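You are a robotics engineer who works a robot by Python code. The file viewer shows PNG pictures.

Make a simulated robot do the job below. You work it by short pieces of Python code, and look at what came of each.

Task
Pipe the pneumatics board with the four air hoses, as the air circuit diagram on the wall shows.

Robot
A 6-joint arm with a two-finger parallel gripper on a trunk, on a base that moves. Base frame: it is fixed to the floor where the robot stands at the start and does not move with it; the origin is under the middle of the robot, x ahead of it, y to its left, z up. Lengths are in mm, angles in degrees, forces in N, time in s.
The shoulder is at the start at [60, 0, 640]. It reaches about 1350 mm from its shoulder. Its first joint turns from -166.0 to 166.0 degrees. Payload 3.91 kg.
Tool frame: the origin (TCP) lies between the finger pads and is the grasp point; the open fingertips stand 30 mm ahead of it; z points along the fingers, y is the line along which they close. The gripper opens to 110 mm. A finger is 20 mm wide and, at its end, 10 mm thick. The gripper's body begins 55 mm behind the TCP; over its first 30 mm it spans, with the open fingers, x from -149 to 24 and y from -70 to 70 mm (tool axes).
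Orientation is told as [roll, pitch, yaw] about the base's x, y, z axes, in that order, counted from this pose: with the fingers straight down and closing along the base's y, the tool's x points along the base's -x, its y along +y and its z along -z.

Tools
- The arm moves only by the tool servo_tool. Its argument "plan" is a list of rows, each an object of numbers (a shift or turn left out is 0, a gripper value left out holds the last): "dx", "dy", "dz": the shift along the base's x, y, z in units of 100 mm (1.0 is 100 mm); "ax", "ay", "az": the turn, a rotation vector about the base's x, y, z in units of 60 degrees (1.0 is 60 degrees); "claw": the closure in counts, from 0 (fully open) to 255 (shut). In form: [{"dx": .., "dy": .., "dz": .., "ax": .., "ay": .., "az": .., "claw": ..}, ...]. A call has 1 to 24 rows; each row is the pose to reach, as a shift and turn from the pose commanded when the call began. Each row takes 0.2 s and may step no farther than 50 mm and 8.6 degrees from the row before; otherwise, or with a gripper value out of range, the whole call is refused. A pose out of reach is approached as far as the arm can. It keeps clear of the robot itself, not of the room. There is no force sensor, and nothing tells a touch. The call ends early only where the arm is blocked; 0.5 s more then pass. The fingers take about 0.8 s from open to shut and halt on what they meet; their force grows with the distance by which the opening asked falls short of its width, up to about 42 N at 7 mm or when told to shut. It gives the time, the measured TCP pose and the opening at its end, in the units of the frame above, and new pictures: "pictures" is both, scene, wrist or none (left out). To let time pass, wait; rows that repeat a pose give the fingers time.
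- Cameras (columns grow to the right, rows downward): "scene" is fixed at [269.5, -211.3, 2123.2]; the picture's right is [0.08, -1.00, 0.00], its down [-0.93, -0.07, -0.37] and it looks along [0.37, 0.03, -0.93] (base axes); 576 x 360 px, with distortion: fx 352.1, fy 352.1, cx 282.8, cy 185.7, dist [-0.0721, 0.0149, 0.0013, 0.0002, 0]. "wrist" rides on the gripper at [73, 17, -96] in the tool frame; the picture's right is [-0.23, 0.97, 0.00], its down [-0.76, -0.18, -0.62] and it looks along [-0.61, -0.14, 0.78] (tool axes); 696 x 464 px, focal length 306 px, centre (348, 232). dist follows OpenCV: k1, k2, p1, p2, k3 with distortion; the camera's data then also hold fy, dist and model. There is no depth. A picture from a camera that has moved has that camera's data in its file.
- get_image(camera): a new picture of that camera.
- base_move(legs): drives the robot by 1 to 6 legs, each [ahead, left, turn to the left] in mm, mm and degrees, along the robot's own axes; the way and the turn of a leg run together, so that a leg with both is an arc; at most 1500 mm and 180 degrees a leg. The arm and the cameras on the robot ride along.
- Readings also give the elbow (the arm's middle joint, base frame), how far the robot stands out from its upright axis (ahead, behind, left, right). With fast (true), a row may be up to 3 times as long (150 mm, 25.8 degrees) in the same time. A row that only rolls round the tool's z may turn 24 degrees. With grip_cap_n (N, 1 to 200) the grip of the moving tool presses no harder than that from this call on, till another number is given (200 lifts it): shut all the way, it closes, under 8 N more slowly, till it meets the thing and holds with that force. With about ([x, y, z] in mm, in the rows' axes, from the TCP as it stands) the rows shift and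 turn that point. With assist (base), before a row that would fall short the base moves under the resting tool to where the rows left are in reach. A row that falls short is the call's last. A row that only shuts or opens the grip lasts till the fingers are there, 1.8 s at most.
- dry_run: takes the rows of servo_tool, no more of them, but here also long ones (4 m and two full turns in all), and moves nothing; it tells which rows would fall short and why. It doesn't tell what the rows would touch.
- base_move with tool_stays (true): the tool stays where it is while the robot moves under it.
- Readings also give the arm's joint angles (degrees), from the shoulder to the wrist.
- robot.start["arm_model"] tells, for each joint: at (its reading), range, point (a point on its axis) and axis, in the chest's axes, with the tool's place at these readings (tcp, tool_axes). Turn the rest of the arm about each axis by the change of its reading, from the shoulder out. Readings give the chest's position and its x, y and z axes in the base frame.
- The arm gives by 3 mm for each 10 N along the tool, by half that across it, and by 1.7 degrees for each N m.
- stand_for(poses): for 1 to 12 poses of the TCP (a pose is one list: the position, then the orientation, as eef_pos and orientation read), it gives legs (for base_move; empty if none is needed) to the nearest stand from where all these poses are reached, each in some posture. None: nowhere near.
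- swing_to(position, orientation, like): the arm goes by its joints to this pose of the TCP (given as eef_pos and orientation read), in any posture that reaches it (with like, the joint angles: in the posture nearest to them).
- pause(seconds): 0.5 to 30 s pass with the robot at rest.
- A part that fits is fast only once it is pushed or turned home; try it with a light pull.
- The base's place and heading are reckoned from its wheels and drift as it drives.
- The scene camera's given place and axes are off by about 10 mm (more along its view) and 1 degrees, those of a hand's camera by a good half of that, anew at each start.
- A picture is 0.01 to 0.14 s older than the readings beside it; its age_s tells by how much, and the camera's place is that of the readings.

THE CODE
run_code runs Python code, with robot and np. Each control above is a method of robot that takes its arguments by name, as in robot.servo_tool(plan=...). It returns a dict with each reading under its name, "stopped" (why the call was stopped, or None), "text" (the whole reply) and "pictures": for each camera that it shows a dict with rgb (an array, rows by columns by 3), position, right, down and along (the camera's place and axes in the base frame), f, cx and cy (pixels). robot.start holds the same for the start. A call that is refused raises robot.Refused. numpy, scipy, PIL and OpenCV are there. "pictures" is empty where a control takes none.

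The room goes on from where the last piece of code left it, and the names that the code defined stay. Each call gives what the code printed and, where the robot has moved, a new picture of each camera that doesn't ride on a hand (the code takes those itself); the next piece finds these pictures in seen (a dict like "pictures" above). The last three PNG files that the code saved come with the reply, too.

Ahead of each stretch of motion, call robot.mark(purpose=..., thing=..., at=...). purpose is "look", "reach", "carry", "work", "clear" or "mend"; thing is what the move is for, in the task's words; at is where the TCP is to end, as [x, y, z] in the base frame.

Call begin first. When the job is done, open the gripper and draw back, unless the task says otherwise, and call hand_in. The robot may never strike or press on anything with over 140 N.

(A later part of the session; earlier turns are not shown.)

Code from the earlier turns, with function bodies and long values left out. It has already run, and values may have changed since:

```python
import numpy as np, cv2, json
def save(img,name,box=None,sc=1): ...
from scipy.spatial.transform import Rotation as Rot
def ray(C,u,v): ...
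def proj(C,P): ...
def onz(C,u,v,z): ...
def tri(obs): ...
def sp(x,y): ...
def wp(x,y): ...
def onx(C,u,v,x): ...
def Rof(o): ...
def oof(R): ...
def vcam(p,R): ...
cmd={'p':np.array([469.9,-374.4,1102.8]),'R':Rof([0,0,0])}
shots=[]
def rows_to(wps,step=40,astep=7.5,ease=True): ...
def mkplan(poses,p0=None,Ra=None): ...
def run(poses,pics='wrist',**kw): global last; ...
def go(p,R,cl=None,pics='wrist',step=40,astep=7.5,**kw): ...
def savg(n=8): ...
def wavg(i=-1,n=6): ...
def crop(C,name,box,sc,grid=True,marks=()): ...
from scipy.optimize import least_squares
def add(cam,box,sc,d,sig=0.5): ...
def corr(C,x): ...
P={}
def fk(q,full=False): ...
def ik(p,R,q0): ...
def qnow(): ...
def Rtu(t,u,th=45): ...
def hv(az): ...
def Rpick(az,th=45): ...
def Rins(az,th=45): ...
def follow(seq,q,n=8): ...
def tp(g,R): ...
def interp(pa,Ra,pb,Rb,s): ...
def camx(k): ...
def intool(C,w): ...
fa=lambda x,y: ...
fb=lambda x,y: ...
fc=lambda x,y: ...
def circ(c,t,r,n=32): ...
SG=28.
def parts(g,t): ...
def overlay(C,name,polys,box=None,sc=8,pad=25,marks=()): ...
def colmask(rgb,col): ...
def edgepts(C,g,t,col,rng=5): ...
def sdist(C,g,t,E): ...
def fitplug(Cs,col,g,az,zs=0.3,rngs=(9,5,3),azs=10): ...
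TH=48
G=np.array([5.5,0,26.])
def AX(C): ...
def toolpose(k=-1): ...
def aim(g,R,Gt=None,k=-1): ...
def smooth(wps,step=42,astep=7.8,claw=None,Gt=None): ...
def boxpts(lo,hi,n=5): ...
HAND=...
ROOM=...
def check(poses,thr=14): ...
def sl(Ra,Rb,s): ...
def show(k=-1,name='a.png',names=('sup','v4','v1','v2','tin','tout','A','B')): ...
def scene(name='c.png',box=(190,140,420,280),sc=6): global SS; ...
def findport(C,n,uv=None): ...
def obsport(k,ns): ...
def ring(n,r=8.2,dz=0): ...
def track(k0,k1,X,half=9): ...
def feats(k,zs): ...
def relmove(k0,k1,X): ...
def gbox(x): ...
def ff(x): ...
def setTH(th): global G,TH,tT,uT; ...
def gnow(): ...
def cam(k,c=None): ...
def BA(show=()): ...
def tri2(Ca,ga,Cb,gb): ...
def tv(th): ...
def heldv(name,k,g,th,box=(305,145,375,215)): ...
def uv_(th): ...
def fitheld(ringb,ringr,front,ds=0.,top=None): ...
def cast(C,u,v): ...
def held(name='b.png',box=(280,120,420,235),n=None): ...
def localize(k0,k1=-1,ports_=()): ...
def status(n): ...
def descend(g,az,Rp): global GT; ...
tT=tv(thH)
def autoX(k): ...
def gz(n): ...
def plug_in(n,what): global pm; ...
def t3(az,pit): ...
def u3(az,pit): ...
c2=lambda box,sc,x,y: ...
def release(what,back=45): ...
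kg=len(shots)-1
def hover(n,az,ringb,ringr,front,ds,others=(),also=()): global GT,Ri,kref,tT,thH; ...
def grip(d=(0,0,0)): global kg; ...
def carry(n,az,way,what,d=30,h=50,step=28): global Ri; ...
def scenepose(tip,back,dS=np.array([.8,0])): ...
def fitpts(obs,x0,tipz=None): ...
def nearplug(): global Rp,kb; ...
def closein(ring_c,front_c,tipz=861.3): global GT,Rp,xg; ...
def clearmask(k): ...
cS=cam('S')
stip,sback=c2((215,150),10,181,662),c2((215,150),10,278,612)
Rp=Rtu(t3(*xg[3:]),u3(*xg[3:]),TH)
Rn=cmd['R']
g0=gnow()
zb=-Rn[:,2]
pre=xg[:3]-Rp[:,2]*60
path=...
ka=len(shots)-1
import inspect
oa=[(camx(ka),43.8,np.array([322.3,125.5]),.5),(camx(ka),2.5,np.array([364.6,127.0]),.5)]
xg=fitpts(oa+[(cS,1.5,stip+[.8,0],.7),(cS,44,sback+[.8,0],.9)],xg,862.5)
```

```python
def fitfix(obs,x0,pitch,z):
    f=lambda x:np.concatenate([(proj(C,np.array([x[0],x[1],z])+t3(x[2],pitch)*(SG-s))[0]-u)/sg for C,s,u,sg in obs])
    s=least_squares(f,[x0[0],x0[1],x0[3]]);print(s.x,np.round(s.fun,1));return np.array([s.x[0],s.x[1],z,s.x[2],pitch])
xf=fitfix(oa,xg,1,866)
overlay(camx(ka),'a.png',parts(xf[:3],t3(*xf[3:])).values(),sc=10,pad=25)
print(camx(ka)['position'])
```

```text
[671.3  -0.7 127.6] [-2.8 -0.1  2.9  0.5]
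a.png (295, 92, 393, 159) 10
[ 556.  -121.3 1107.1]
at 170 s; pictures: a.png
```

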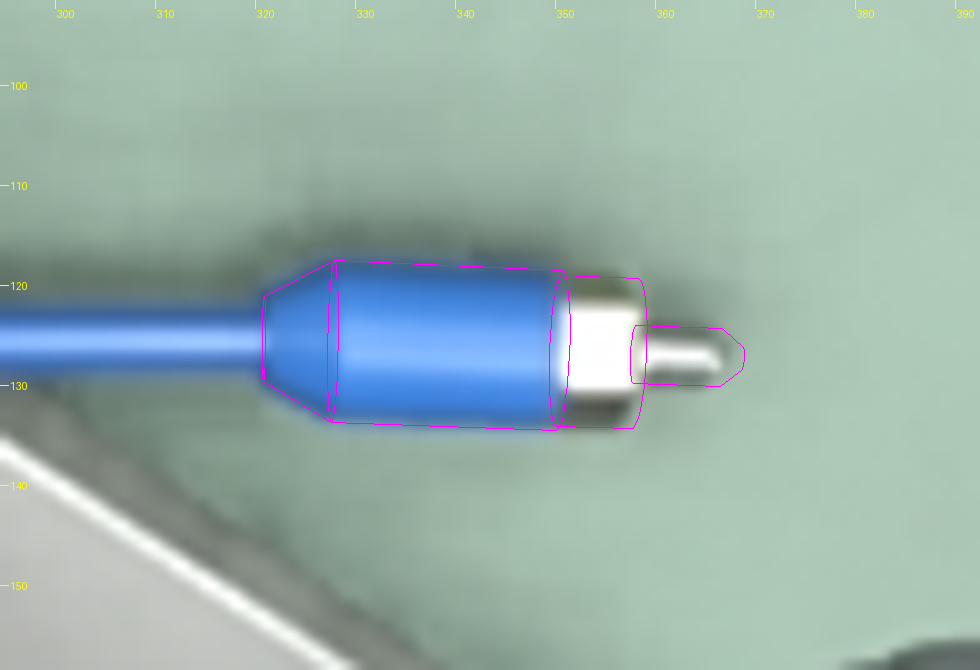

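```python
xg=np.array([671.0,-0.9,866.3,125.5,3.])
for az in (118,125.5):
    R_=Rtu(t3(az,3),u3(az,3),TH);print(az);check([(tp(xg[:3],R_),R_,None)],thr=22)
    print(robot.dry_run(plan=mkplan([(tp(xg[:3],R_),R_,None)]))['text'])
print(ROOM)
print({k:v.shape for k,v in HAND.items()})
```

```text
118
1 rows; near: {('body', 'supply'): (-1.3, 0), ('body', 'psup'): (13.0, 0), ('body', 'plugsup'): (15.1, 0), ('body', 'plugredarch'): (-17.6, 0), ('cam', 'board'): (14.8, 0), ('cam', 'valve'): (4.1, 0), ('wrist', 'plugredarch'): (-24.4, 0), ('fing', 'table'): (19.7, 0), ('fing', 'board'): (8.5, 0), ('fing', 'supply'): (21.3, 0), ('tips', 'table'): (2.0, 0), ('tips', 'board'): (10.0, 0)}
q min [ -15.4   14.1   98.6   44.1   82.6 -115. ] max [ -15.4   14.1   98.6   44.1   82.6 -115. ] maxstep 
every row is in reach
125.5
1 rows; near: {('body', 'supply'): (-1.3, 0), ('body', 'psup'): (3.0, 0), ('body', 'plugsup'): (5.5, 0), ('body', 'plugredarch'): (-23.0, 0), ('cam', 'board'): (14.8, 0), ('cam', 'valve'): (-7.6, 0), ('cam', 'pv4'): (7.5, 0), ('wrist', 'plugredarch'): (-21.7, 0), ('fing', 'table'): (19.7, 0), ('fing', 'board'): (8.5, 0), ('fing', 'supply'): (17.2, 0), ('tips', 'table'): (2.0, 0), ('tips', 'board'): (10.0, 0)}
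q min [ -15.8   16.    96.1   41.8   87.5 -119.3] max [ -15.8   16.    96.1   41.8   87.5 -119.3] maxstep 
every row is in reach
{'table': ((490, -650, 800), (935, 800, 858.3)), 'board': ((703, -626, 858), (932, 58, 869.5)), 'valve': ((748, -271, 869), (797, -100, 905)), 'thr': ((745, -466, 869), (786, -335, 897.8)), 'cyl': ((852, -472, 869), (903, -277, 915.2)), 'clamp': ((745, -588, 869), (797, -535, 905.3)), 'supply': ((742, -45, 869), (803, 15, 910.4)), 'gauge': ((838, -40, 869), (890, 14, 910)), 'wall': ((936, -2000, 0), (1000, 2000, 2000)), 'plate': ((593, 173, 858), (900, 750, 869)), 'toy': ((600, 290, 869), (900, 620, 1200)), 'psup': (array([776.7, -23.3, 908.4]), array([794.7,  -5.3, 920.4])), 'pv4': (array([ 769.5, -138.8,  903. ]), array([ 787.5, -120.8,  915. ])), 'pv1': (array([ 769.9, -194. ,  903. ]), array([ 787.9, -176. ,  915. ])), 'pv2': (array([ 770.9, -249.1,  903. ]), array([ 788.9, -231.1,  915. ])), 'ptin': (array([ 763.2, -365.1,  895.8]), array([ 781.2, -347.1,  907.8])), 'ptout': (array([ 764.4, -453.2,  895.8]), array([ 782.4, -435.2,  907.8])), 'pA': (array([ 878.5, -307.2,  912.9]), array([ 896.5, -289.2,  924.9])), 'pB': (array([ 880.6, -457.7,  912.9]), array([ 898.6, -439.7,  924.9])), 'pC': (array([ 772.5, -569.6,  903. ]), array([ 790.5, -551.6,  915. ])), 'plugv2': (array([ 773.1, -247.8,  915. ]), array([ 787.1, -233.8,  951. ])), 'plugB': (array([ 882. , -456.5,  925.3]), array([ 896. , -442.5,  961.3])), 'plugtout': (array([ 766.6, -452.1,  907.9]), array([ 780.6, -438.1,  943.9])), 'plugA': (array([ 879.8, -306. ,  925.7]), array([ 893.8, -292. ,  961.7])), 'plugv1': (array([ 771.8, -192.6,  915.2]), array([ 785.8, -178.6,  951.2])), 'plugsup': (array([778.6, -22.2, 920.6]), array([792.6,  -8.2, 956.6])), 'plugtin': (array([ 765. ,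 -364.2,  907.9]), array([ 779. , -350.2,  943.9])), 'plugredarch': ((770, -190, 950), (830, -10, 1100))}
{'gopro': (345, 3), 'brk': (125, 3), 'body': (512, 3), 'cam': (27, 3), 'wrist': (27, 3), 'fing': (125, 3), 'tips': (27, 3)}
at 170 s; pictures: scene
```

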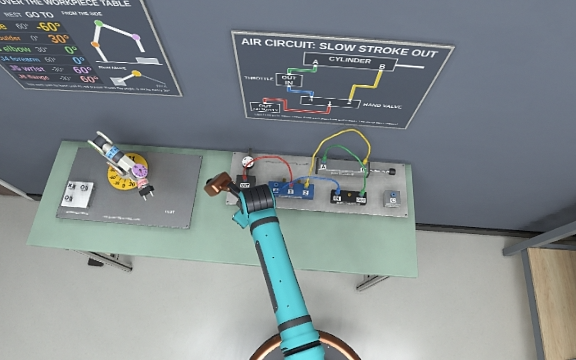

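```python
for k,v in HAND.items(): print(k,v.min(0),v.max(0))
def clr(p,R,skip=('plugredarch',),hs=None):
    res={}
    for hn,H in HAND.items():
        if hs and hn not in hs: continue
        X=p+H@R.T
        for rn,(lo,hi) in ROOM.items():
            if rn in skip: continue
            dd=np.maximum(np.array(lo)-X,X-np.array(hi));res[(hn,rn)]=round(float((np.linalg.norm(np.maximum(dd,0),axis=1)+np.minimum(dd.max(1),0)).min()),1)
    return sorted(res.items(),key=lambda a:a[1])
big=('gopro','brk','body','cam','wrist')
for th in (34,38,42,45):
    for az in (112,118,125):
        R_=Rtu(t3(az,0),u3(az,0),th);print('pick',th,az,clr(tp(xg[:3],R_),R_,hs=big)[:3])
    for az in (140,155,170,185):
        R_=Rins(az,th);print('  ins',th,az,clr(tp(P['v4']+[0,0,17],R_),R_,hs=big)[:3])
```

```text
gopro [-147.6  -28.  -122. ] [-89.   50.  -53.4]
brk [ -95.  -18. -150.] [-24.  18. -75.]
body [ -28.  -70. -130.] [ 26.  70. -55.]
cam [  58.    2. -115.] [ 90.  33. -84.]
wrist [ -55.  -55. -260.] [  55.   55. -150.]
fing [-10. -27. -55.] [10. 27.  5.]
tips [-10. -20.   5.] [10. 20. 30.]
pick 34 112 [(('body', 'supply'), 11.6), (('body', 'psup'), 19.7), (('body', 'plugsup'), 21.9)]
pick 34 118 [(('body', 'supply'), 11.6), (('body', 'psup'), 14.7), (('body', 'plugsup'), 15.1)]
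pick 34 125 [(('body', 'plugsup'), 6.1), (('cam', 'valve'), 6.2), (('body', 'supply'), 11.6)]
  ins 34 140 [(('gopro', 'table'), -0.4), (('gopro', 'board'), 13.2), (('body', 'plugsup'), 17.0)]
  ins 34 155 [(('gopro', 'table'), -0.4), (('gopro', 'board'), 33.7), (('body', 'supply'), 41.3)]
  ins 34 170 [(('gopro', 'table'), -0.4), (('brk', 'table'), 47.1), (('gopro', 'board'), 50.3)]
  ins 34 185 [(('gopro', 'table'), -0.4), (('brk', 'table'), 47.1), (('gopro', 'board'), 52.2)]
pick 38 112 [(('body', 'supply'), 7.1), (('body', 'psup'), 19.7), (('body', 'plugsup'), 21.8)]
pick 38 118 [(('body', 'supply'), 7.1), (('body', 'psup'), 13.2), (('cam', 'valve'), 13.9)]
pick 38 125 [(('cam', 'valve'), 1.6), (('body', 'plugsup'), 6.0), (('body', 'supply'), 7.1)]
  ins 38 140 [(('gopro', 'table'), 11.2), (('body', 'plugsup'), 18.1), (('gopro', 'board'), 22.1)]
  ins 38 155 [(('gopro', 'table'), 11.2), (('gopro', 'board'), 40.2), (('body', 'plugsup'), 41.9)]
  ins 38 170 [(('gopro', 'table'), 11.2), (('gopro', 'board'), 56.1), (('brk', 'table'), 56.9)]
  ins 38 185 [(('gopro', 'table'), 11.2), (('brk', 'table'), 56.9), (('gopro', 'board'), 58.0)]
pick 42 112 [(('body', 'supply'), 2.4), (('body', 'psup'), 19.9), (('body', 'plugsup'), 21.8)]
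pick 42 118 [(('body', 'supply'), 2.4), (('cam', 'valve'), 9.9), (('body', 'psup'), 12.8)]
pick 42 125 [(('cam', 'valve'), -2.0), (('body', 'supply'), 2.4), (('body', 'psup'), 4.4)]
  ins 42 140 [(('body', 'plugsup'), 19.3), (('gopro', 'table'), 23.1), (('gopro', 'board'), 31.4)]
  ins 42 155 [(('gopro', 'table'), 23.1), (('body', 'plugsup'), 42.4), (('gopro', 'board'), 47.6)]
  ins 42 170 [(('gopro', 'table'), 23.1), (('body', 'supply'), 61.1), (('gopro', 'board'), 62.4)]
  ins 42 185 [(('gopro', 'table'), 23.1), (('body', 'plugv1'), 60.5), (('gopro', 'board'), 64.2)]
pick 45 112 [(('body', 'supply'), -1.3), (('cam', 'board'), 14.8), (('cam', 'valve'), 19.2)]
pick 45 118 [(('body', 'supply'), -1.3), (('cam', 'valve'), 4.1), (('body', 'psup'), 13.0)]
pick 45 125 [(('cam', 'valve'), -6.5), (('body', 'supply'), -1.3), (('body', 'psup'), 3.7)]
  ins 45 140 [(('body', 'plugsup'), 20.3), (('gopro', 'table'), 31.8), (('gopro', 'board'), 38.5)]
  ins 45 155 [(('gopro', 'table'), 31.8), (('body', 'plugsup'), 43.0), (('gopro', 'board'), 53.4)]
  ins 45 170 [(('gopro', 'table'), 31.8), (('body', 'plugsup'), 63.0), (('body', 'supply'), 63.9)]
  ins 45 185 [(('gopro', 'table'), 31.8), (('body', 'plugv1'), 60.1), (('body', 'plugv2'), 66.5)]
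at 170 s; pictures: none, as the robot has not moved
```

```python
T=cam('T')
def onplane(C,uv,ax,val):
    d=C['along']+C['right']*(uv[0]-C['cx'])/C['f']+C['down']*(uv[1]-C['cy'])/C['f'];d=np.array(d);o=np.array(C['position']);return o+d*(val-o[ax])/d[ax]
for uv in [(622,267),(632,274),(653,315),(68,345),(57,358),(350,305)]:
    print(uv,onplane(T,uv,0,24),onplane(T,uv,2,-55))
def Rg_(az,pit,th,roll):
    t=t3(az,pit);return Rot.from_rotvec(t*np.radians(roll)).as_matrix()@Rtu(t,u3(az,pit),th)
for th in (40,42):
  setTH(th);print(G)
  for az in (106,112,116):
    for roll in (0,-4,4):
        R_=Rg_(az,0,th,roll);print(th,az,roll,clr(tp(xg[:3],R_),R_,hs=big)[:3],clr(tp(xg[:3],R_),R_,hs=('tips','fing'))[:2])
  R_=Rins(160,th);print('  ins',clr(tp(P['v4']+[0,0,17],R_),R_)[:4])
setTH(48)
```

```text
(622, 267) [ 24.   53.3 -55.9] [ 22.9  54.2 -55. ]
(632, 274) [ 24.   53.7 -57.5] [ 20.7  56.3 -55. ]
(653, 315) [ 24.   51.6 -64.8] [  7.6  63.8 -55. ]
(68, 345) [ 24.  -52.1 -55.7] [ 23.2 -53.5 -55. ]
(57, 358) [ 24.  -52.3 -58.5] [ 19.2 -60.2 -55. ]
(350, 305) [ 24.    9.  -55.7] [ 23.1   8.7 -55. ]
[ 6.1  0.  25.4]
40 106 0 [(('body', 'supply'), 4.8), (('body', 'psup'), 26.2), (('cam', 'board'), 26.7)] [(('tips', 'table'), 2.0), (('fing', 'board'), 10.1)]
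40 106 -4 [(('body', 'supply'), 9.7), (('cam', 'board'), 26.5), (('body', 'psup'), 31.4)] [(('tips', 'table'), 0.6), (('tips', 'board'), 11.0)]
40 106 4 [(('body', 'supply'), 0.0), (('body', 'plugsup'), 21.5), (('body', 'psup'), 21.7)] [(('tips', 'table'), 0.6), (('fing', 'board'), 8.1)]
40 112 0 [(('body', 'supply'), 4.7), (('body', 'psup'), 19.6), (('body', 'plugsup'), 21.8)] [(('tips', 'table'), 2.0), (('fing', 'board'), 10.0)]
40 112 -4 [(('body', 'supply'), 8.6), (('body', 'psup'), 23.9), (('cam', 'board'), 25.4)] [(('tips', 'table'), 0.6), (('tips', 'board'), 10.9)]
40 112 4 [(('body', 'supply'), -0.3), (('body', 'plugsup'), 15.5), (('body', 'psup'), 16.0)] [(('tips', 'table'), 0.6), (('fing', 'board'), 8.0)]
40 116 0 [(('body', 'supply'), 4.7), (('body', 'psup'), 15.2), (('cam', 'valve'), 15.7)] [(('tips', 'table'), 2.0), (('fing', 'board'), 10.0)]
40 116 -4 [(('body', 'supply'), 8.1), (('cam', 'valve'), 18.3), (('body', 'psup'), 18.7)] [(('tips', 'table'), 0.6), (('tips', 'board'), 10.9)]
40 116 4 [(('body', 'supply'), -0.3), (('body', 'plugsup'), 11.3), (('body', 'psup'), 11.4)] [(('tips', 'table'), 0.6), (('fing', 'board'), 8.0)]
  ins [(('tips', 'pv4'), 1.9), (('tips', 'valve'), 11.9), (('gopro', 'table'), 16.3), (('fing', 'pv4'), 24.2)]
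[ 6.   0.  25.5]
42 106 0 [(('body', 'supply'), 3.6), (('cam', 'board'), 22.0), (('body', 'psup'), 26.4)] [(('tips', 'table'), 2.0), (('fing', 'board'), 9.5)]
42 106 -4 [(('body', 'supply'), 8.0), (('cam', 'board'), 21.8), (('cam', 'table'), 30.8)] [(('tips', 'table'), 0.6), (('tips', 'board'), 10.8)]
42 106 4 [(('body', 'supply'), 1.9), (('body', 'plugsup'), 21.3), (('body', 'psup'), 21.4)] [(('tips', 'table'), 0.6), (('fing', 'board'), 7.5)]
42 112 0 [(('body', 'supply'), 2.4), (('body', 'psup'), 19.8), (('body', 'plugsup'), 21.8)] [(('tips', 'table'), 2.0), (('fing', 'board'), 9.4)]
42 112 -4 [(('body', 'supply'), 6.5), (('cam', 'board'), 20.7), (('body', 'psup'), 23.6)] [(('tips', 'table'), 0.6), (('tips', 'board'), 10.7)]
42 112 4 [(('body', 'supply'), -2.6), (('body', 'plugsup'), 15.4), (('body', 'psup'), 16.1)] [(('tips', 'table'), 0.6), (('fing', 'board'), 7.5)]
42 116 0 [(('body', 'supply'), 2.4), (('cam', 'valve'), 14.0), (('body', 'psup'), 15.3)] [(('tips', 'table'), 2.0), (('fing', 'board'), 9.4)]
42 116 -4 [(('body', 'supply'), 5.7), (('cam', 'valve'), 16.1), (('body', 'psup'), 18.7)] [(('tips', 'table'), 0.6), (('tips', 'board'), 10.7)]
42 116 4 [(('body', 'supply'), -2.6), (('body', 'plugsup'), 11.3), (('body', 'psup'), 11.8)] [(('tips', 'table'), 0.6), (('fing', 'board'), 7.5)]
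  ins [(('tips', 'pv4'), 2.4), (('tips', 'valve'), 12.4), (('gopro', 'table'), 22.5), (('fing', 'pv4'), 25.0)]
at 170 s; pictures: none, as the robot has not moved
```

```python
B=HAND['body'].copy();B[:,1]*=57/70;B[:,0]=np.minimum(B[:,0],24.5);HAND['body']=B
setTH(40)
AZ=114;Rp=Rg_(AZ,0,TH,-2)
p,R=aim(xg[:3]-Rp[:,2]*36,Rp)
path=smooth([(xg[:3]-Rp[:,2]*70+[-8,0,0],sl(cmd['R'],Rp,.9)),(p+R@G,Rp)],step=30,astep=8);check(path+[(tp(xg[:3],Rp),Rp,None)],thr=20)
t=robot.dry_run(plan=mkplan(path))['text'];print(t)
print([clr(a,b,hs=big)[0] for a,b,_ in path])
if t.startswith('every') and min(clr(a,b,hs=big)[0][1] for a,b,_ in path)>10:
    robot.mark(purpose='reach',thing='blue air hose, loose plug',at=tp(xg[:3],Rp).tolist())
    run(path);wavg();kb=len(shots)-1
    overlay(camx(kb),'a.png',parts(xg[:3],t3(*xg[3:])).values(),sc=10,pad=25);show(name='b.png');scene(box=(190,110,420,290))
```

```text
11 rows; near: {('body', 'plugredarch'): (-4.8, 9), ('wrist', 'plugredarch'): (-22.0, 10), ('tips', 'board'): (10.6, 10), ('body', 'supply'): (7.7, 10), ('fing', 'board'): (11.0, 10), ('tips', 'table'): (1.3, 10)}
q min [ -21.9   -1.3   95.9   11.7   72.  -111.7] max [-13.5  12.  100.1  41.3  79.9 -40.2] maxstep [2.1 1.8 2.3 4.6 3.4 9.4]
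every row is in reach
[(('body', 'plugsup'), 178.0), (('body', 'plugv1'), 163.6), (('body', 'plugv1'), 146.1), (('body', 'plugv1'), 129.5), (('body', 'plugv1'), 114.8), (('body', 'plugsup'), 102.4), (('cam', 'plugv1'), 80.4), (('cam', 'plugv1'), 58.2), (('cam', 'valve'), 37.0), (('cam', 'valve'), 24.2)]
t 172.8 pos [683.0, -33.5, 916.6] cmd [683.9 -35.4 916.6] ori [-2.2, -40.0, 115.4] cmd [ -2.6 -40.  115.7] open 31.9 q [-14.6, 11.1, 0.0, 98.0, 40.4, 80.1, -110.9]
shot 74
a.png (296, 101, 389, 194) 10
at 173 s; pictures: scene, a.png, b.png, c.png
```

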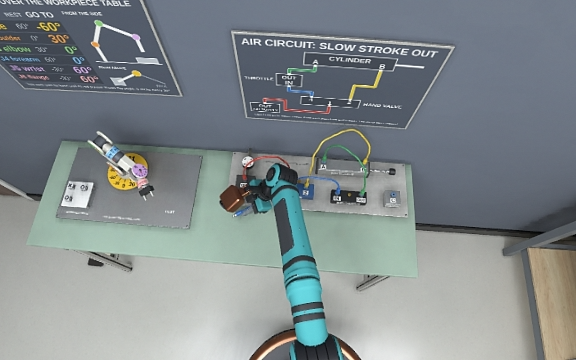

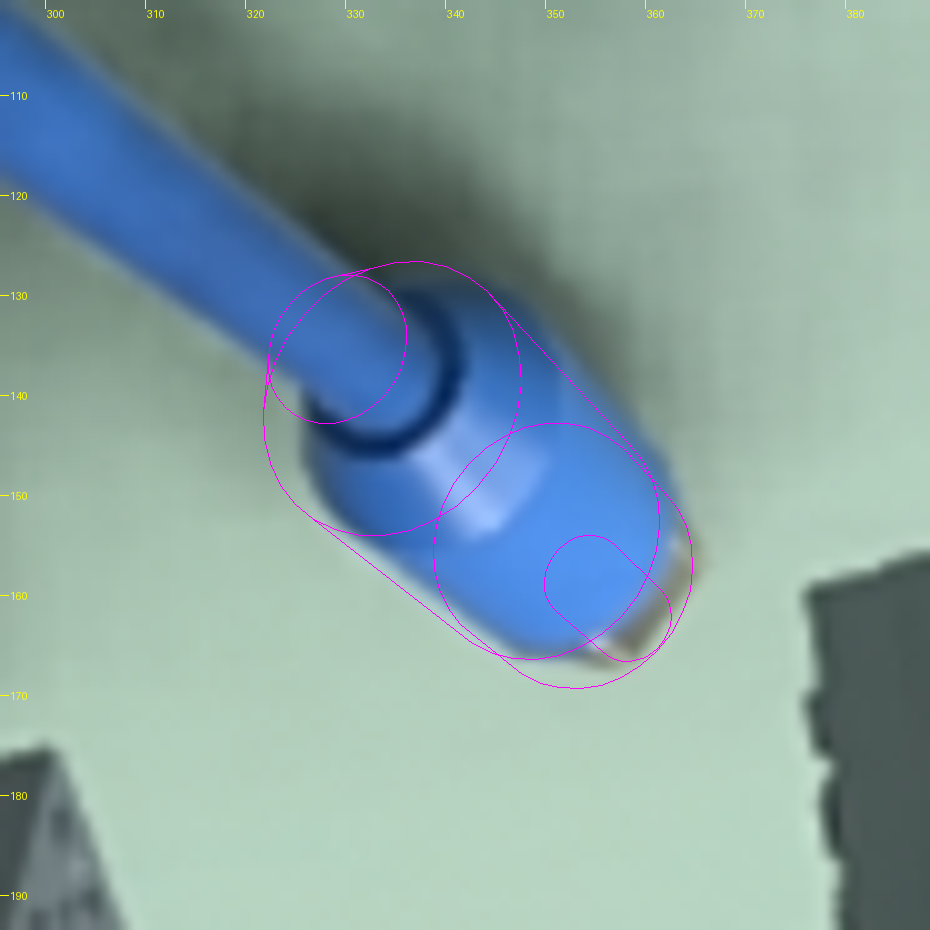

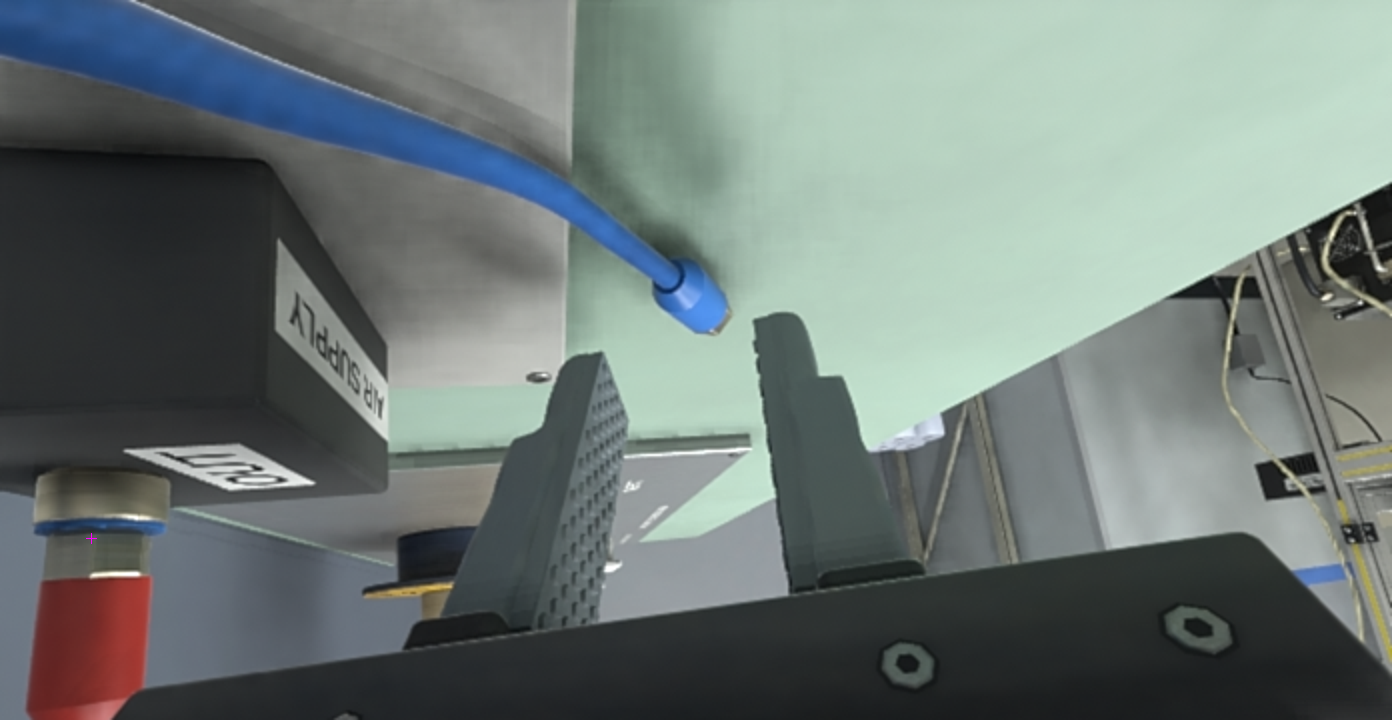

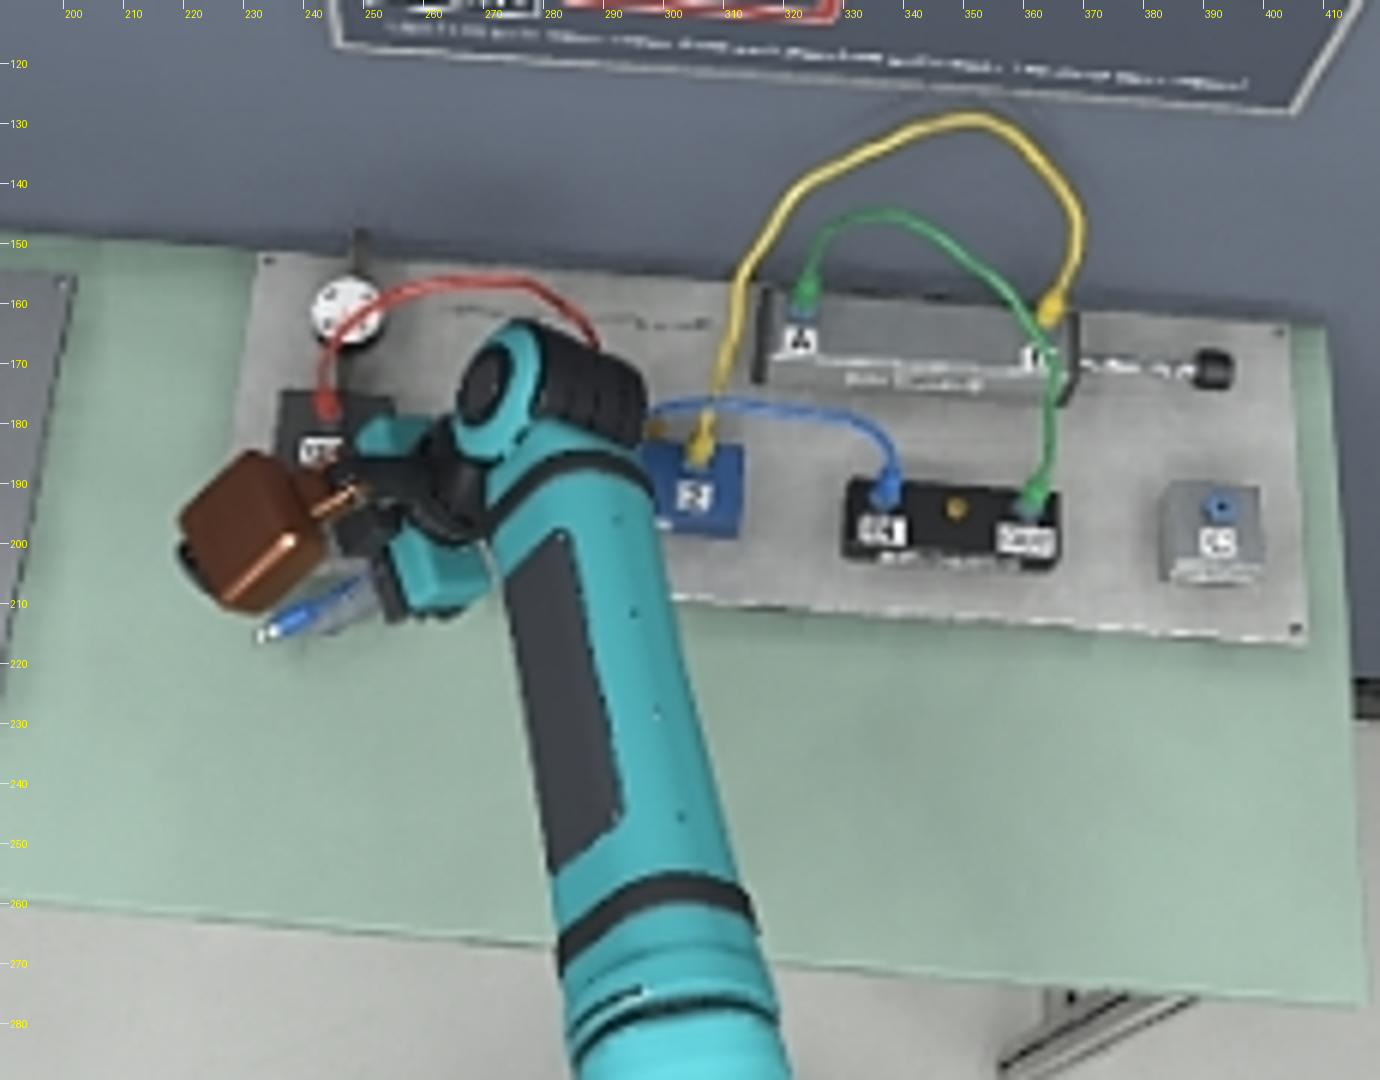

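```python
ob=[(camx(kb),43.8,np.array([334.2,138.0]),.3),(camx(kb),17,np.array([351.4,154.4]),.4)]
x2=fitpts([o[:3]+(1.,) for o in oa]+ob,xg,None)
overlay(camx(kb),'a.png',parts(x2[:3],t3(*x2[3:])).values(),sc=10,pad=25)
overlay(camx(ka),'b.png',parts(x2[:3],t3(*x2[3:])).values(),sc=10,pad=25)
```

```text
pose [669.7  -1.7 867.3 122.7   6.5] res [-0.9 -1.3  1.1 -0.1 -0.1  0.2 -0.2 -0. ] tip [654.7  21.7 864.2]
a.png (300, 103, 390, 194) 10
b.png (295, 91, 393, 158) 10
at 173 s; pictures: a.png, b.png
```

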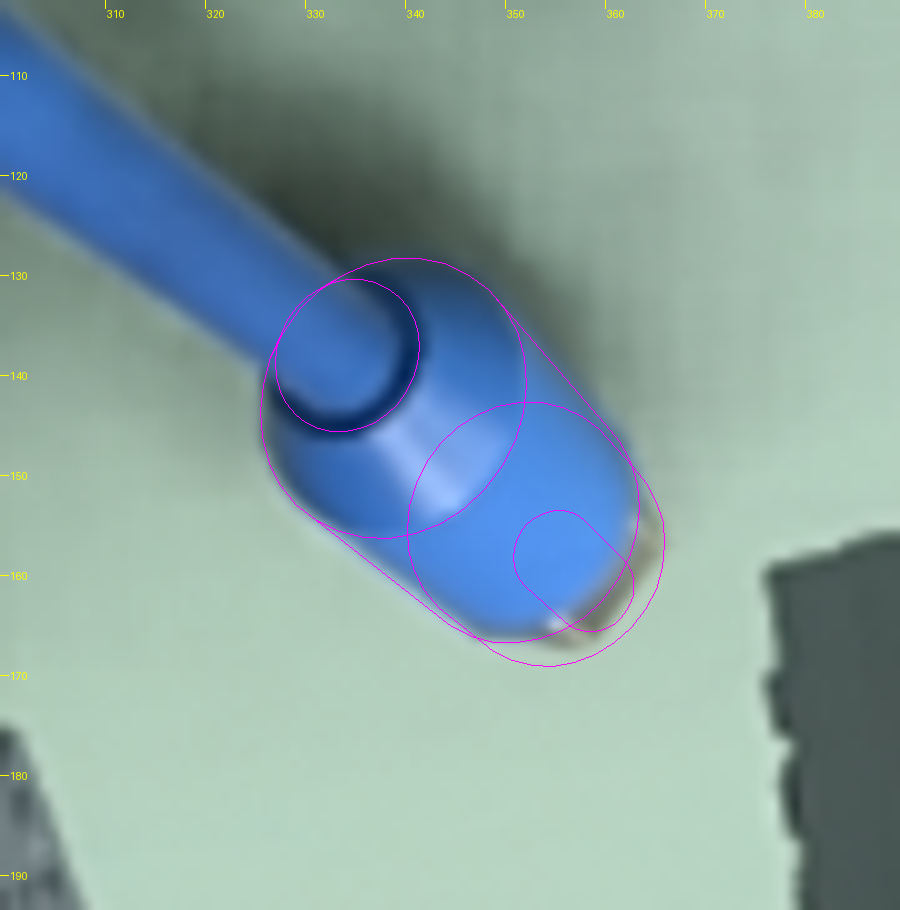

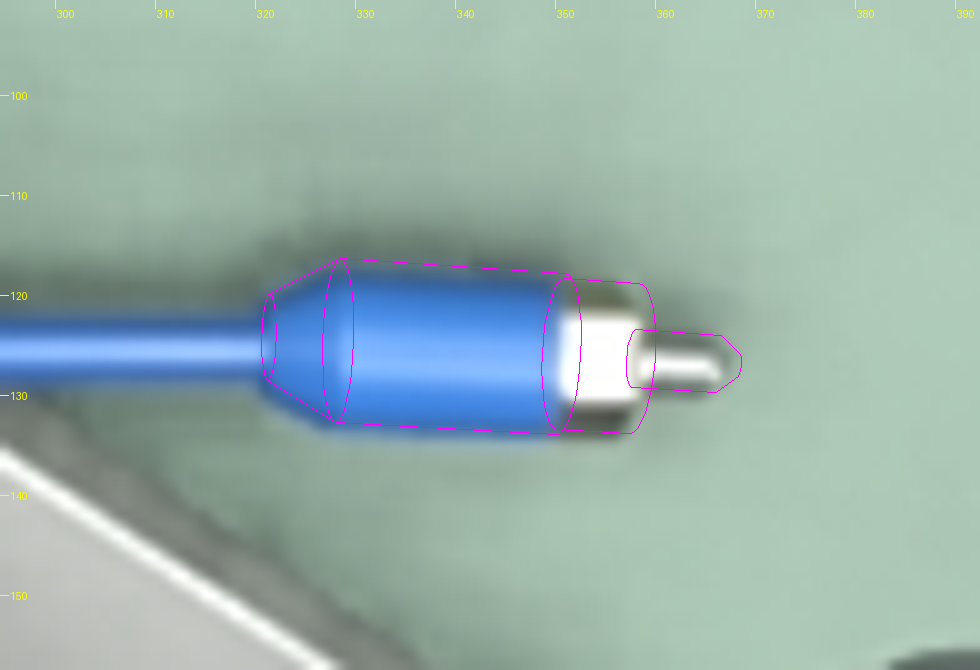

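```python
xg=x2.copy();setTH(44);Rp=Rg_(117.5,6,TH,-1.5)
gt=xg[:3]-u3(*xg[3:])*.3
p,R=aim(gt,Rp)
print(clr(p,R,hs=big)[:3],clr(p,R,hs=('tips','fing'))[:2])
run(rows_to([(p-R[:,2]*8,R,None),(p,R,None)],step=15));wavg();GT=G.copy();pp,RR=toolpose();print('G at',pp+RR@G,gt);held('a.png');show(name='b.png')
```

```text
[(('body', 'supply'), 10.4), (('cam', 'valve'), 17.1), (('body', 'psup'), 30.2)] [(('tips', 'table'), 2.5), (('tips', 'board'), 12.0)]
t 173.9 pos [673.5, -12.9, 891.4] cmd [674.4 -14.2 891.1] ori [-1.6, -38.0, 118.5] cmd [ -1.9 -38.  118.8] open 31.9 q [-16.9, 12.0, 0.0, 99.1, 38.3, 78.8, -112.4]
shot 75
G at [669.3  -2.6 868.4] [669.7  -1.7 867. ]
a.png (280, 120, 420, 235) 8
at 174 s; pictures: scene, a.png, b.png
```

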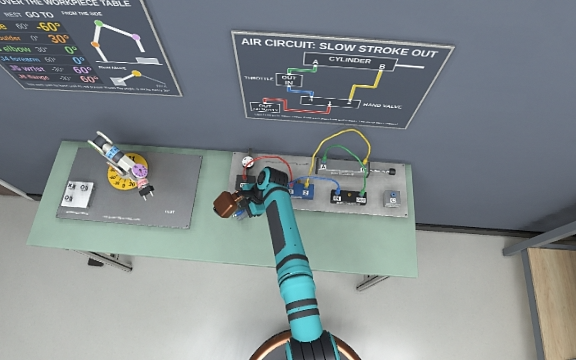

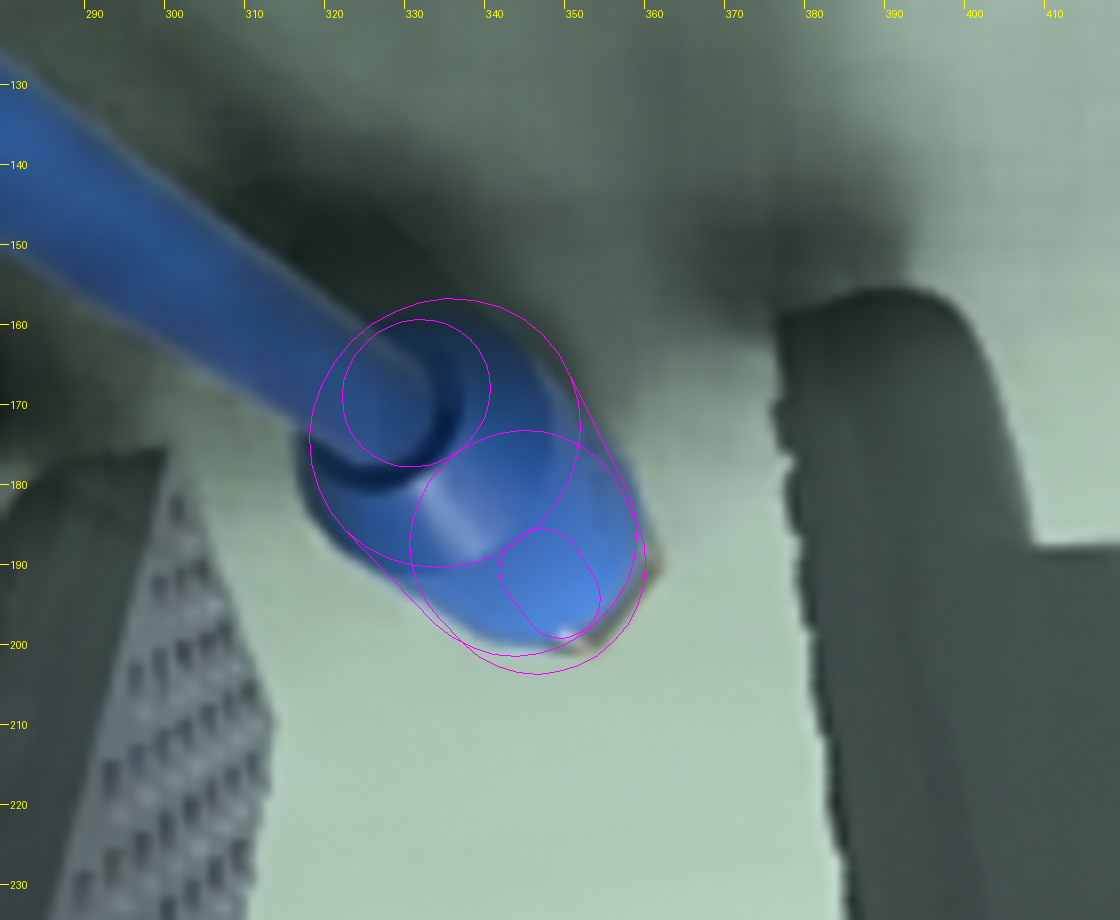

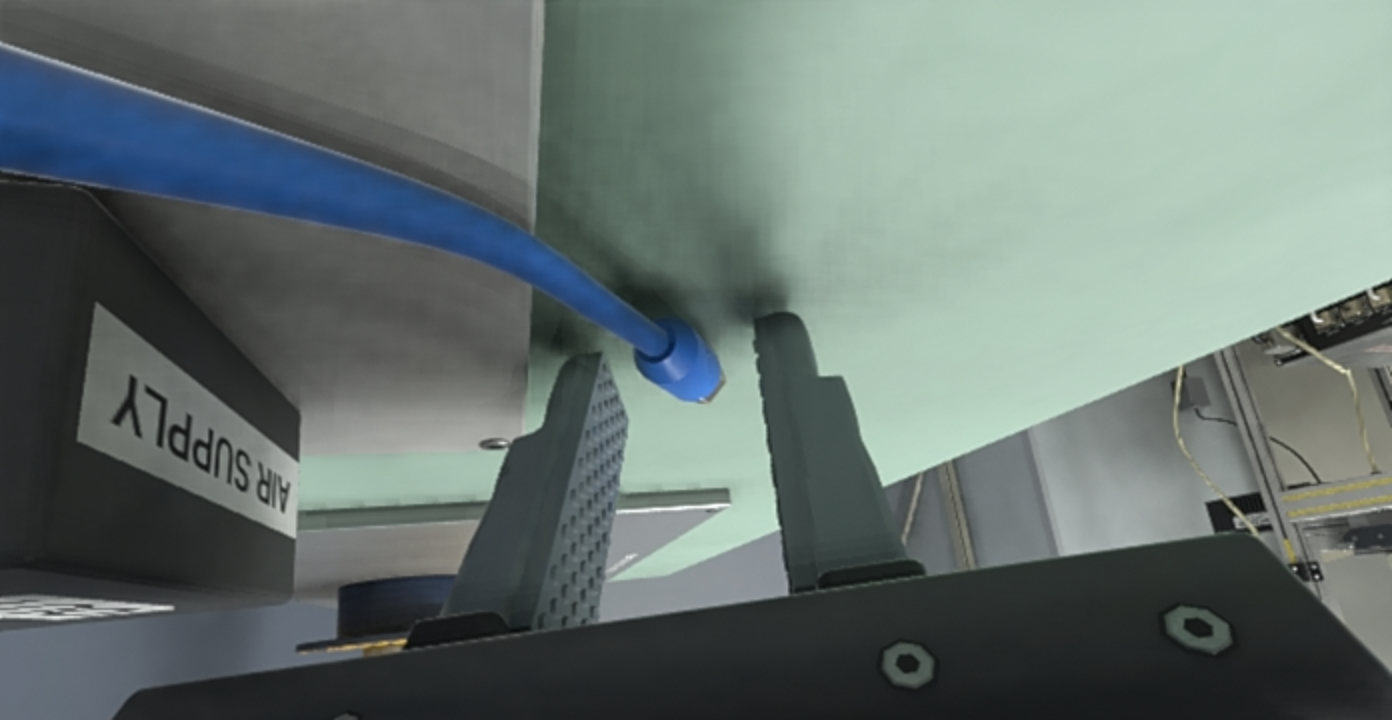

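```python
grip(hv(118)*.5+[0,0,-.3]);g0=gnow();print(g0)
setTH(46);heldv('a.png',kg,G,TH);show(name='b.png');print(P['v4'],P['tin'],P['v1'],P['sup'])
```

```text
t 174.6 pos [672.6, -12.4, 891.7] cmd [674.2 -13.7 890.8] ori [-1.5, -38.0, 118.5] cmd [ -1.9 -38.  118.8] open 12.7 q [-17.0, 12.0, 0.0, 99.1, 38.3, 78.7, -112.3]
shot 76
[669.5  -3.5 866.9]
a.png (305, 145, 375, 215) 13
[ 777.7 -130.6  915.2] [ 772.  -357.2  907.9] [ 778.7 -185.6  915.2] [785.6 -15.1 920.5]
at 175 s; pictures: scene, a.png, b.png
```

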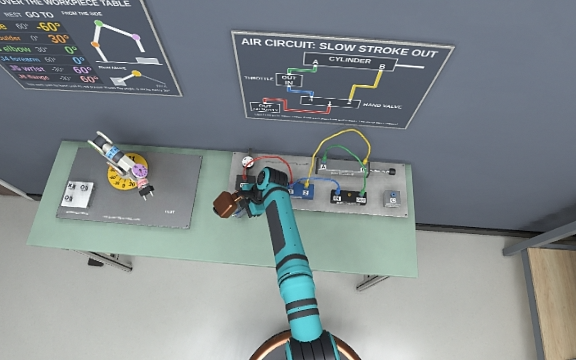

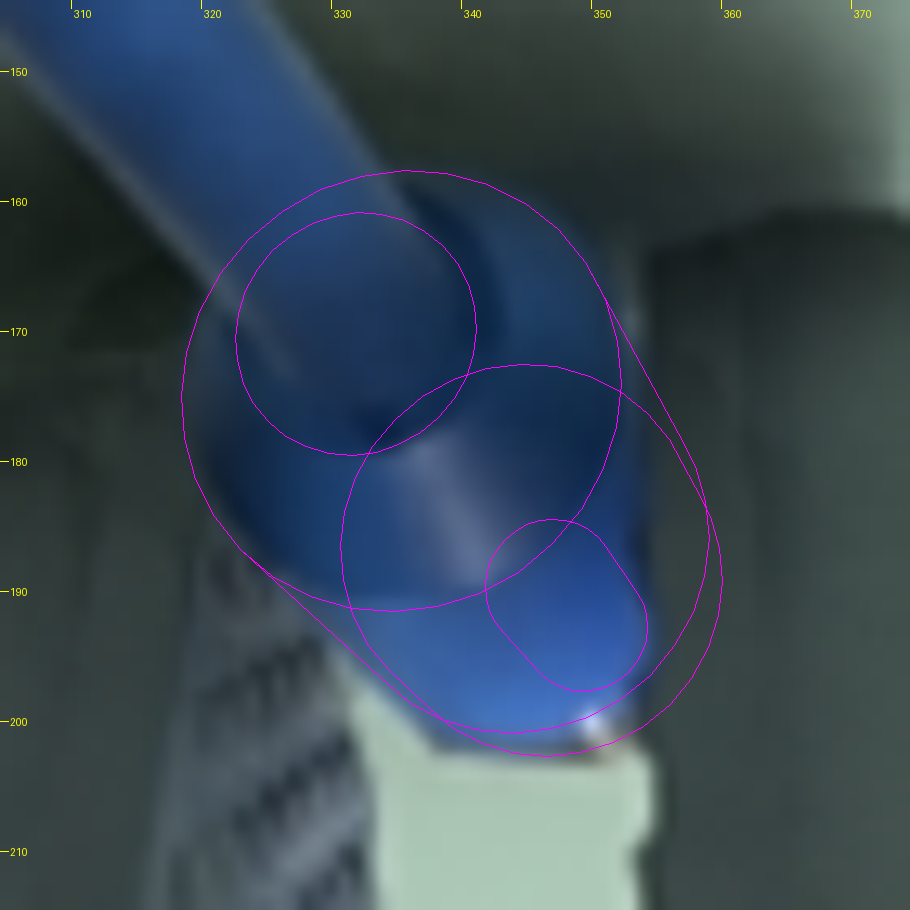

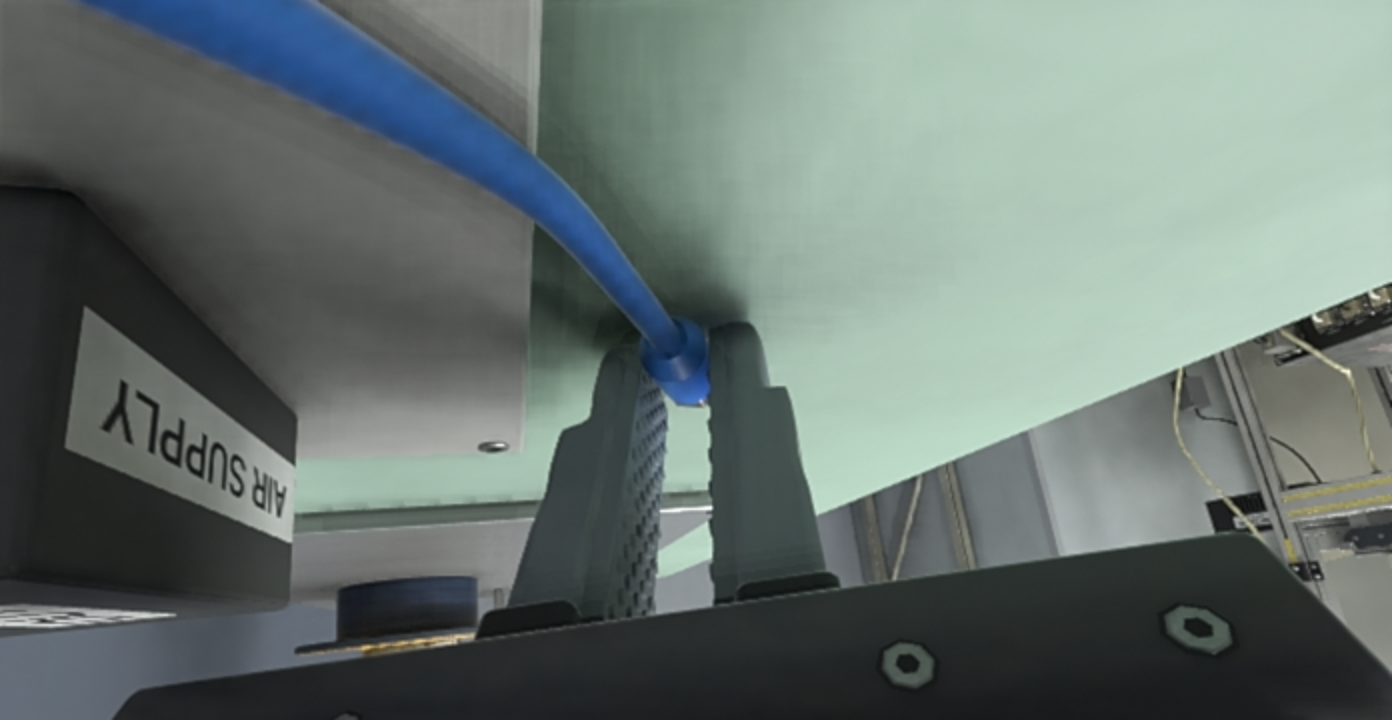

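```python
setTH(44)
way=[(g0+[-3,-4,38],.04),(np.array([680,-40,955.]),.38),(np.array([715,-90,976.]),.82)]
Ri=Rins(155,TH);hov=P['v4']+[0,0,50]+hv(155)*30+[-1.5,-1.5,-1]
path=smooth([(g,sl(cmd['R'],Ri,s)) for g,s in way]+[(hov,Ri)],step=28,astep=6.8)
check(path,thr=20)
for a,b,_ in path: print(np.round(a+b@G),np.round(b@tT,2),clr(a,b,hs=big)[0],np.round(a+b@[73,17,-96]))
```

```text
16 rows; near: {('body', 'plugredarch'): (3.6, 0), ('wrist', 'plugredarch'): (-26.2, 0), ('tips', 'table'): (14.9, 0), ('tips', 'board'): (17.4, 0), ('tips', 'plugredarch'): (7.1, 15)}
q min [ -28.4    1.8   92.4  -46.4   52.  -112. ] max [ -17.1   11.9  104.3   37.4   80.6 -104.8] maxstep [1.2 1.1 2.1 7.4 3.7 2.2]
[668.  -4. 880.] [-0.5  0.9 -0.1] (('cam', 'valve'), 23.1) [ 711. -125.  936.]
[667.  -8. 905.] [-0.5  0.9 -0.2] (('body', 'plugsup'), 37.6) [ 710. -126.  967.]
[667. -12. 920.] [-0.5  0.8 -0.3] (('body', 'plugsup'), 48.7) [ 710. -124.  993.]
[670. -19. 933.] [-0.5  0.8 -0.4] (('body', 'plugsup'), 63.2) [ 710. -123. 1017.]
[673. -26. 943.] [-0.5  0.7 -0.5] (('body', 'plugsup'), 76.8) [ 710. -123. 1037.]
[677. -34. 950.] [-0.5  0.7 -0.5] (('body', 'plugsup'), 88.4) [ 710. -122. 1054.]
[681. -42. 956.] [-0.5  0.6 -0.6] (('body', 'plugsup'), 97.8) [ 709. -121. 1069.]
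[685. -49. 961.] [-0.4  0.6 -0.7] (('body', 'plugsup'), 105.8) [ 707. -118. 1081.]
[689. -56. 966.] [-0.4  0.5 -0.8] (('body', 'plugsup'), 112.4) [ 704. -116. 1092.]
[695. -64. 970.] [-0.3  0.4 -0.8] (('body', 'plugsup'), 117.3) [ 702. -114. 1101.]
[701. -72. 973.] [-0.3  0.3 -0.9] (('body', 'plugsup'), 120.2) [ 699. -112. 1107.]
[707. -81. 975.] [-0.2  0.3 -0.9] (('body', 'plugsup'), 120.6) [ 697. -111. 1112.]
[715. -90. 976.] [-0.2  0.2 -1. ] (('gopro', 'table'), 111.4) [ 696. -111. 1113.]
[ 727. -101.  973.] [-0.1  0.1 -1. ] (('gopro', 'table'), 92.9) [ 697. -112. 1110.]
[ 741. -113.  968.] [-0.  0. -1.] (('gopro', 'table'), 71.6) [ 702. -115. 1102.]
[ 749. -119.  964.] [-0. -0. -1.] (('gopro', 'table'), 60.7) [ 705. -118. 1097.]
at 175 s; pictures: none, as the robot has not moved
```

```python
carry('v4',155,way,'blue air hose to hand valve port 4')
```

```text
17 rows; near: {('body', 'plugredarch'): (3.6, 0), ('wrist', 'plugredarch'): (-26.2, 0), ('tips', 'table'): (14.9, 0), ('tips', 'plugredarch'): (0.4, 16), ('cam', 'plugredarch'): (11.6, 16), ('fing', 'plugredarch'): (0.4, 16), ('tips', 'valve'): (12.8, 16), ('tips', 'pv4'): (2.8, 16)}
q min [ -28.4    1.8   92.4  -47.7   48.5 -112. ] max [ -17.1   11.9  104.7   37.4   80.6 -103.7] maxstep [2.1 2.7 2.1 7.4 3.7 2.2]
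every row is in reach
t 178.5 pos [727.3, -109.3, 979.1] cmd [ 728.6 -109.9  977.9] ori [0.1, 45.9, 154.7] cmd [  0.  46. 155.] open 12.6 q [-28.0, 1.7, 0.0, 104.3, -46.4, 52.6, -104.6]
shot 77
b.png (305, 145, 375, 215) 13
at 178 s; pictures: scene, a.png, b.png, c.png
```

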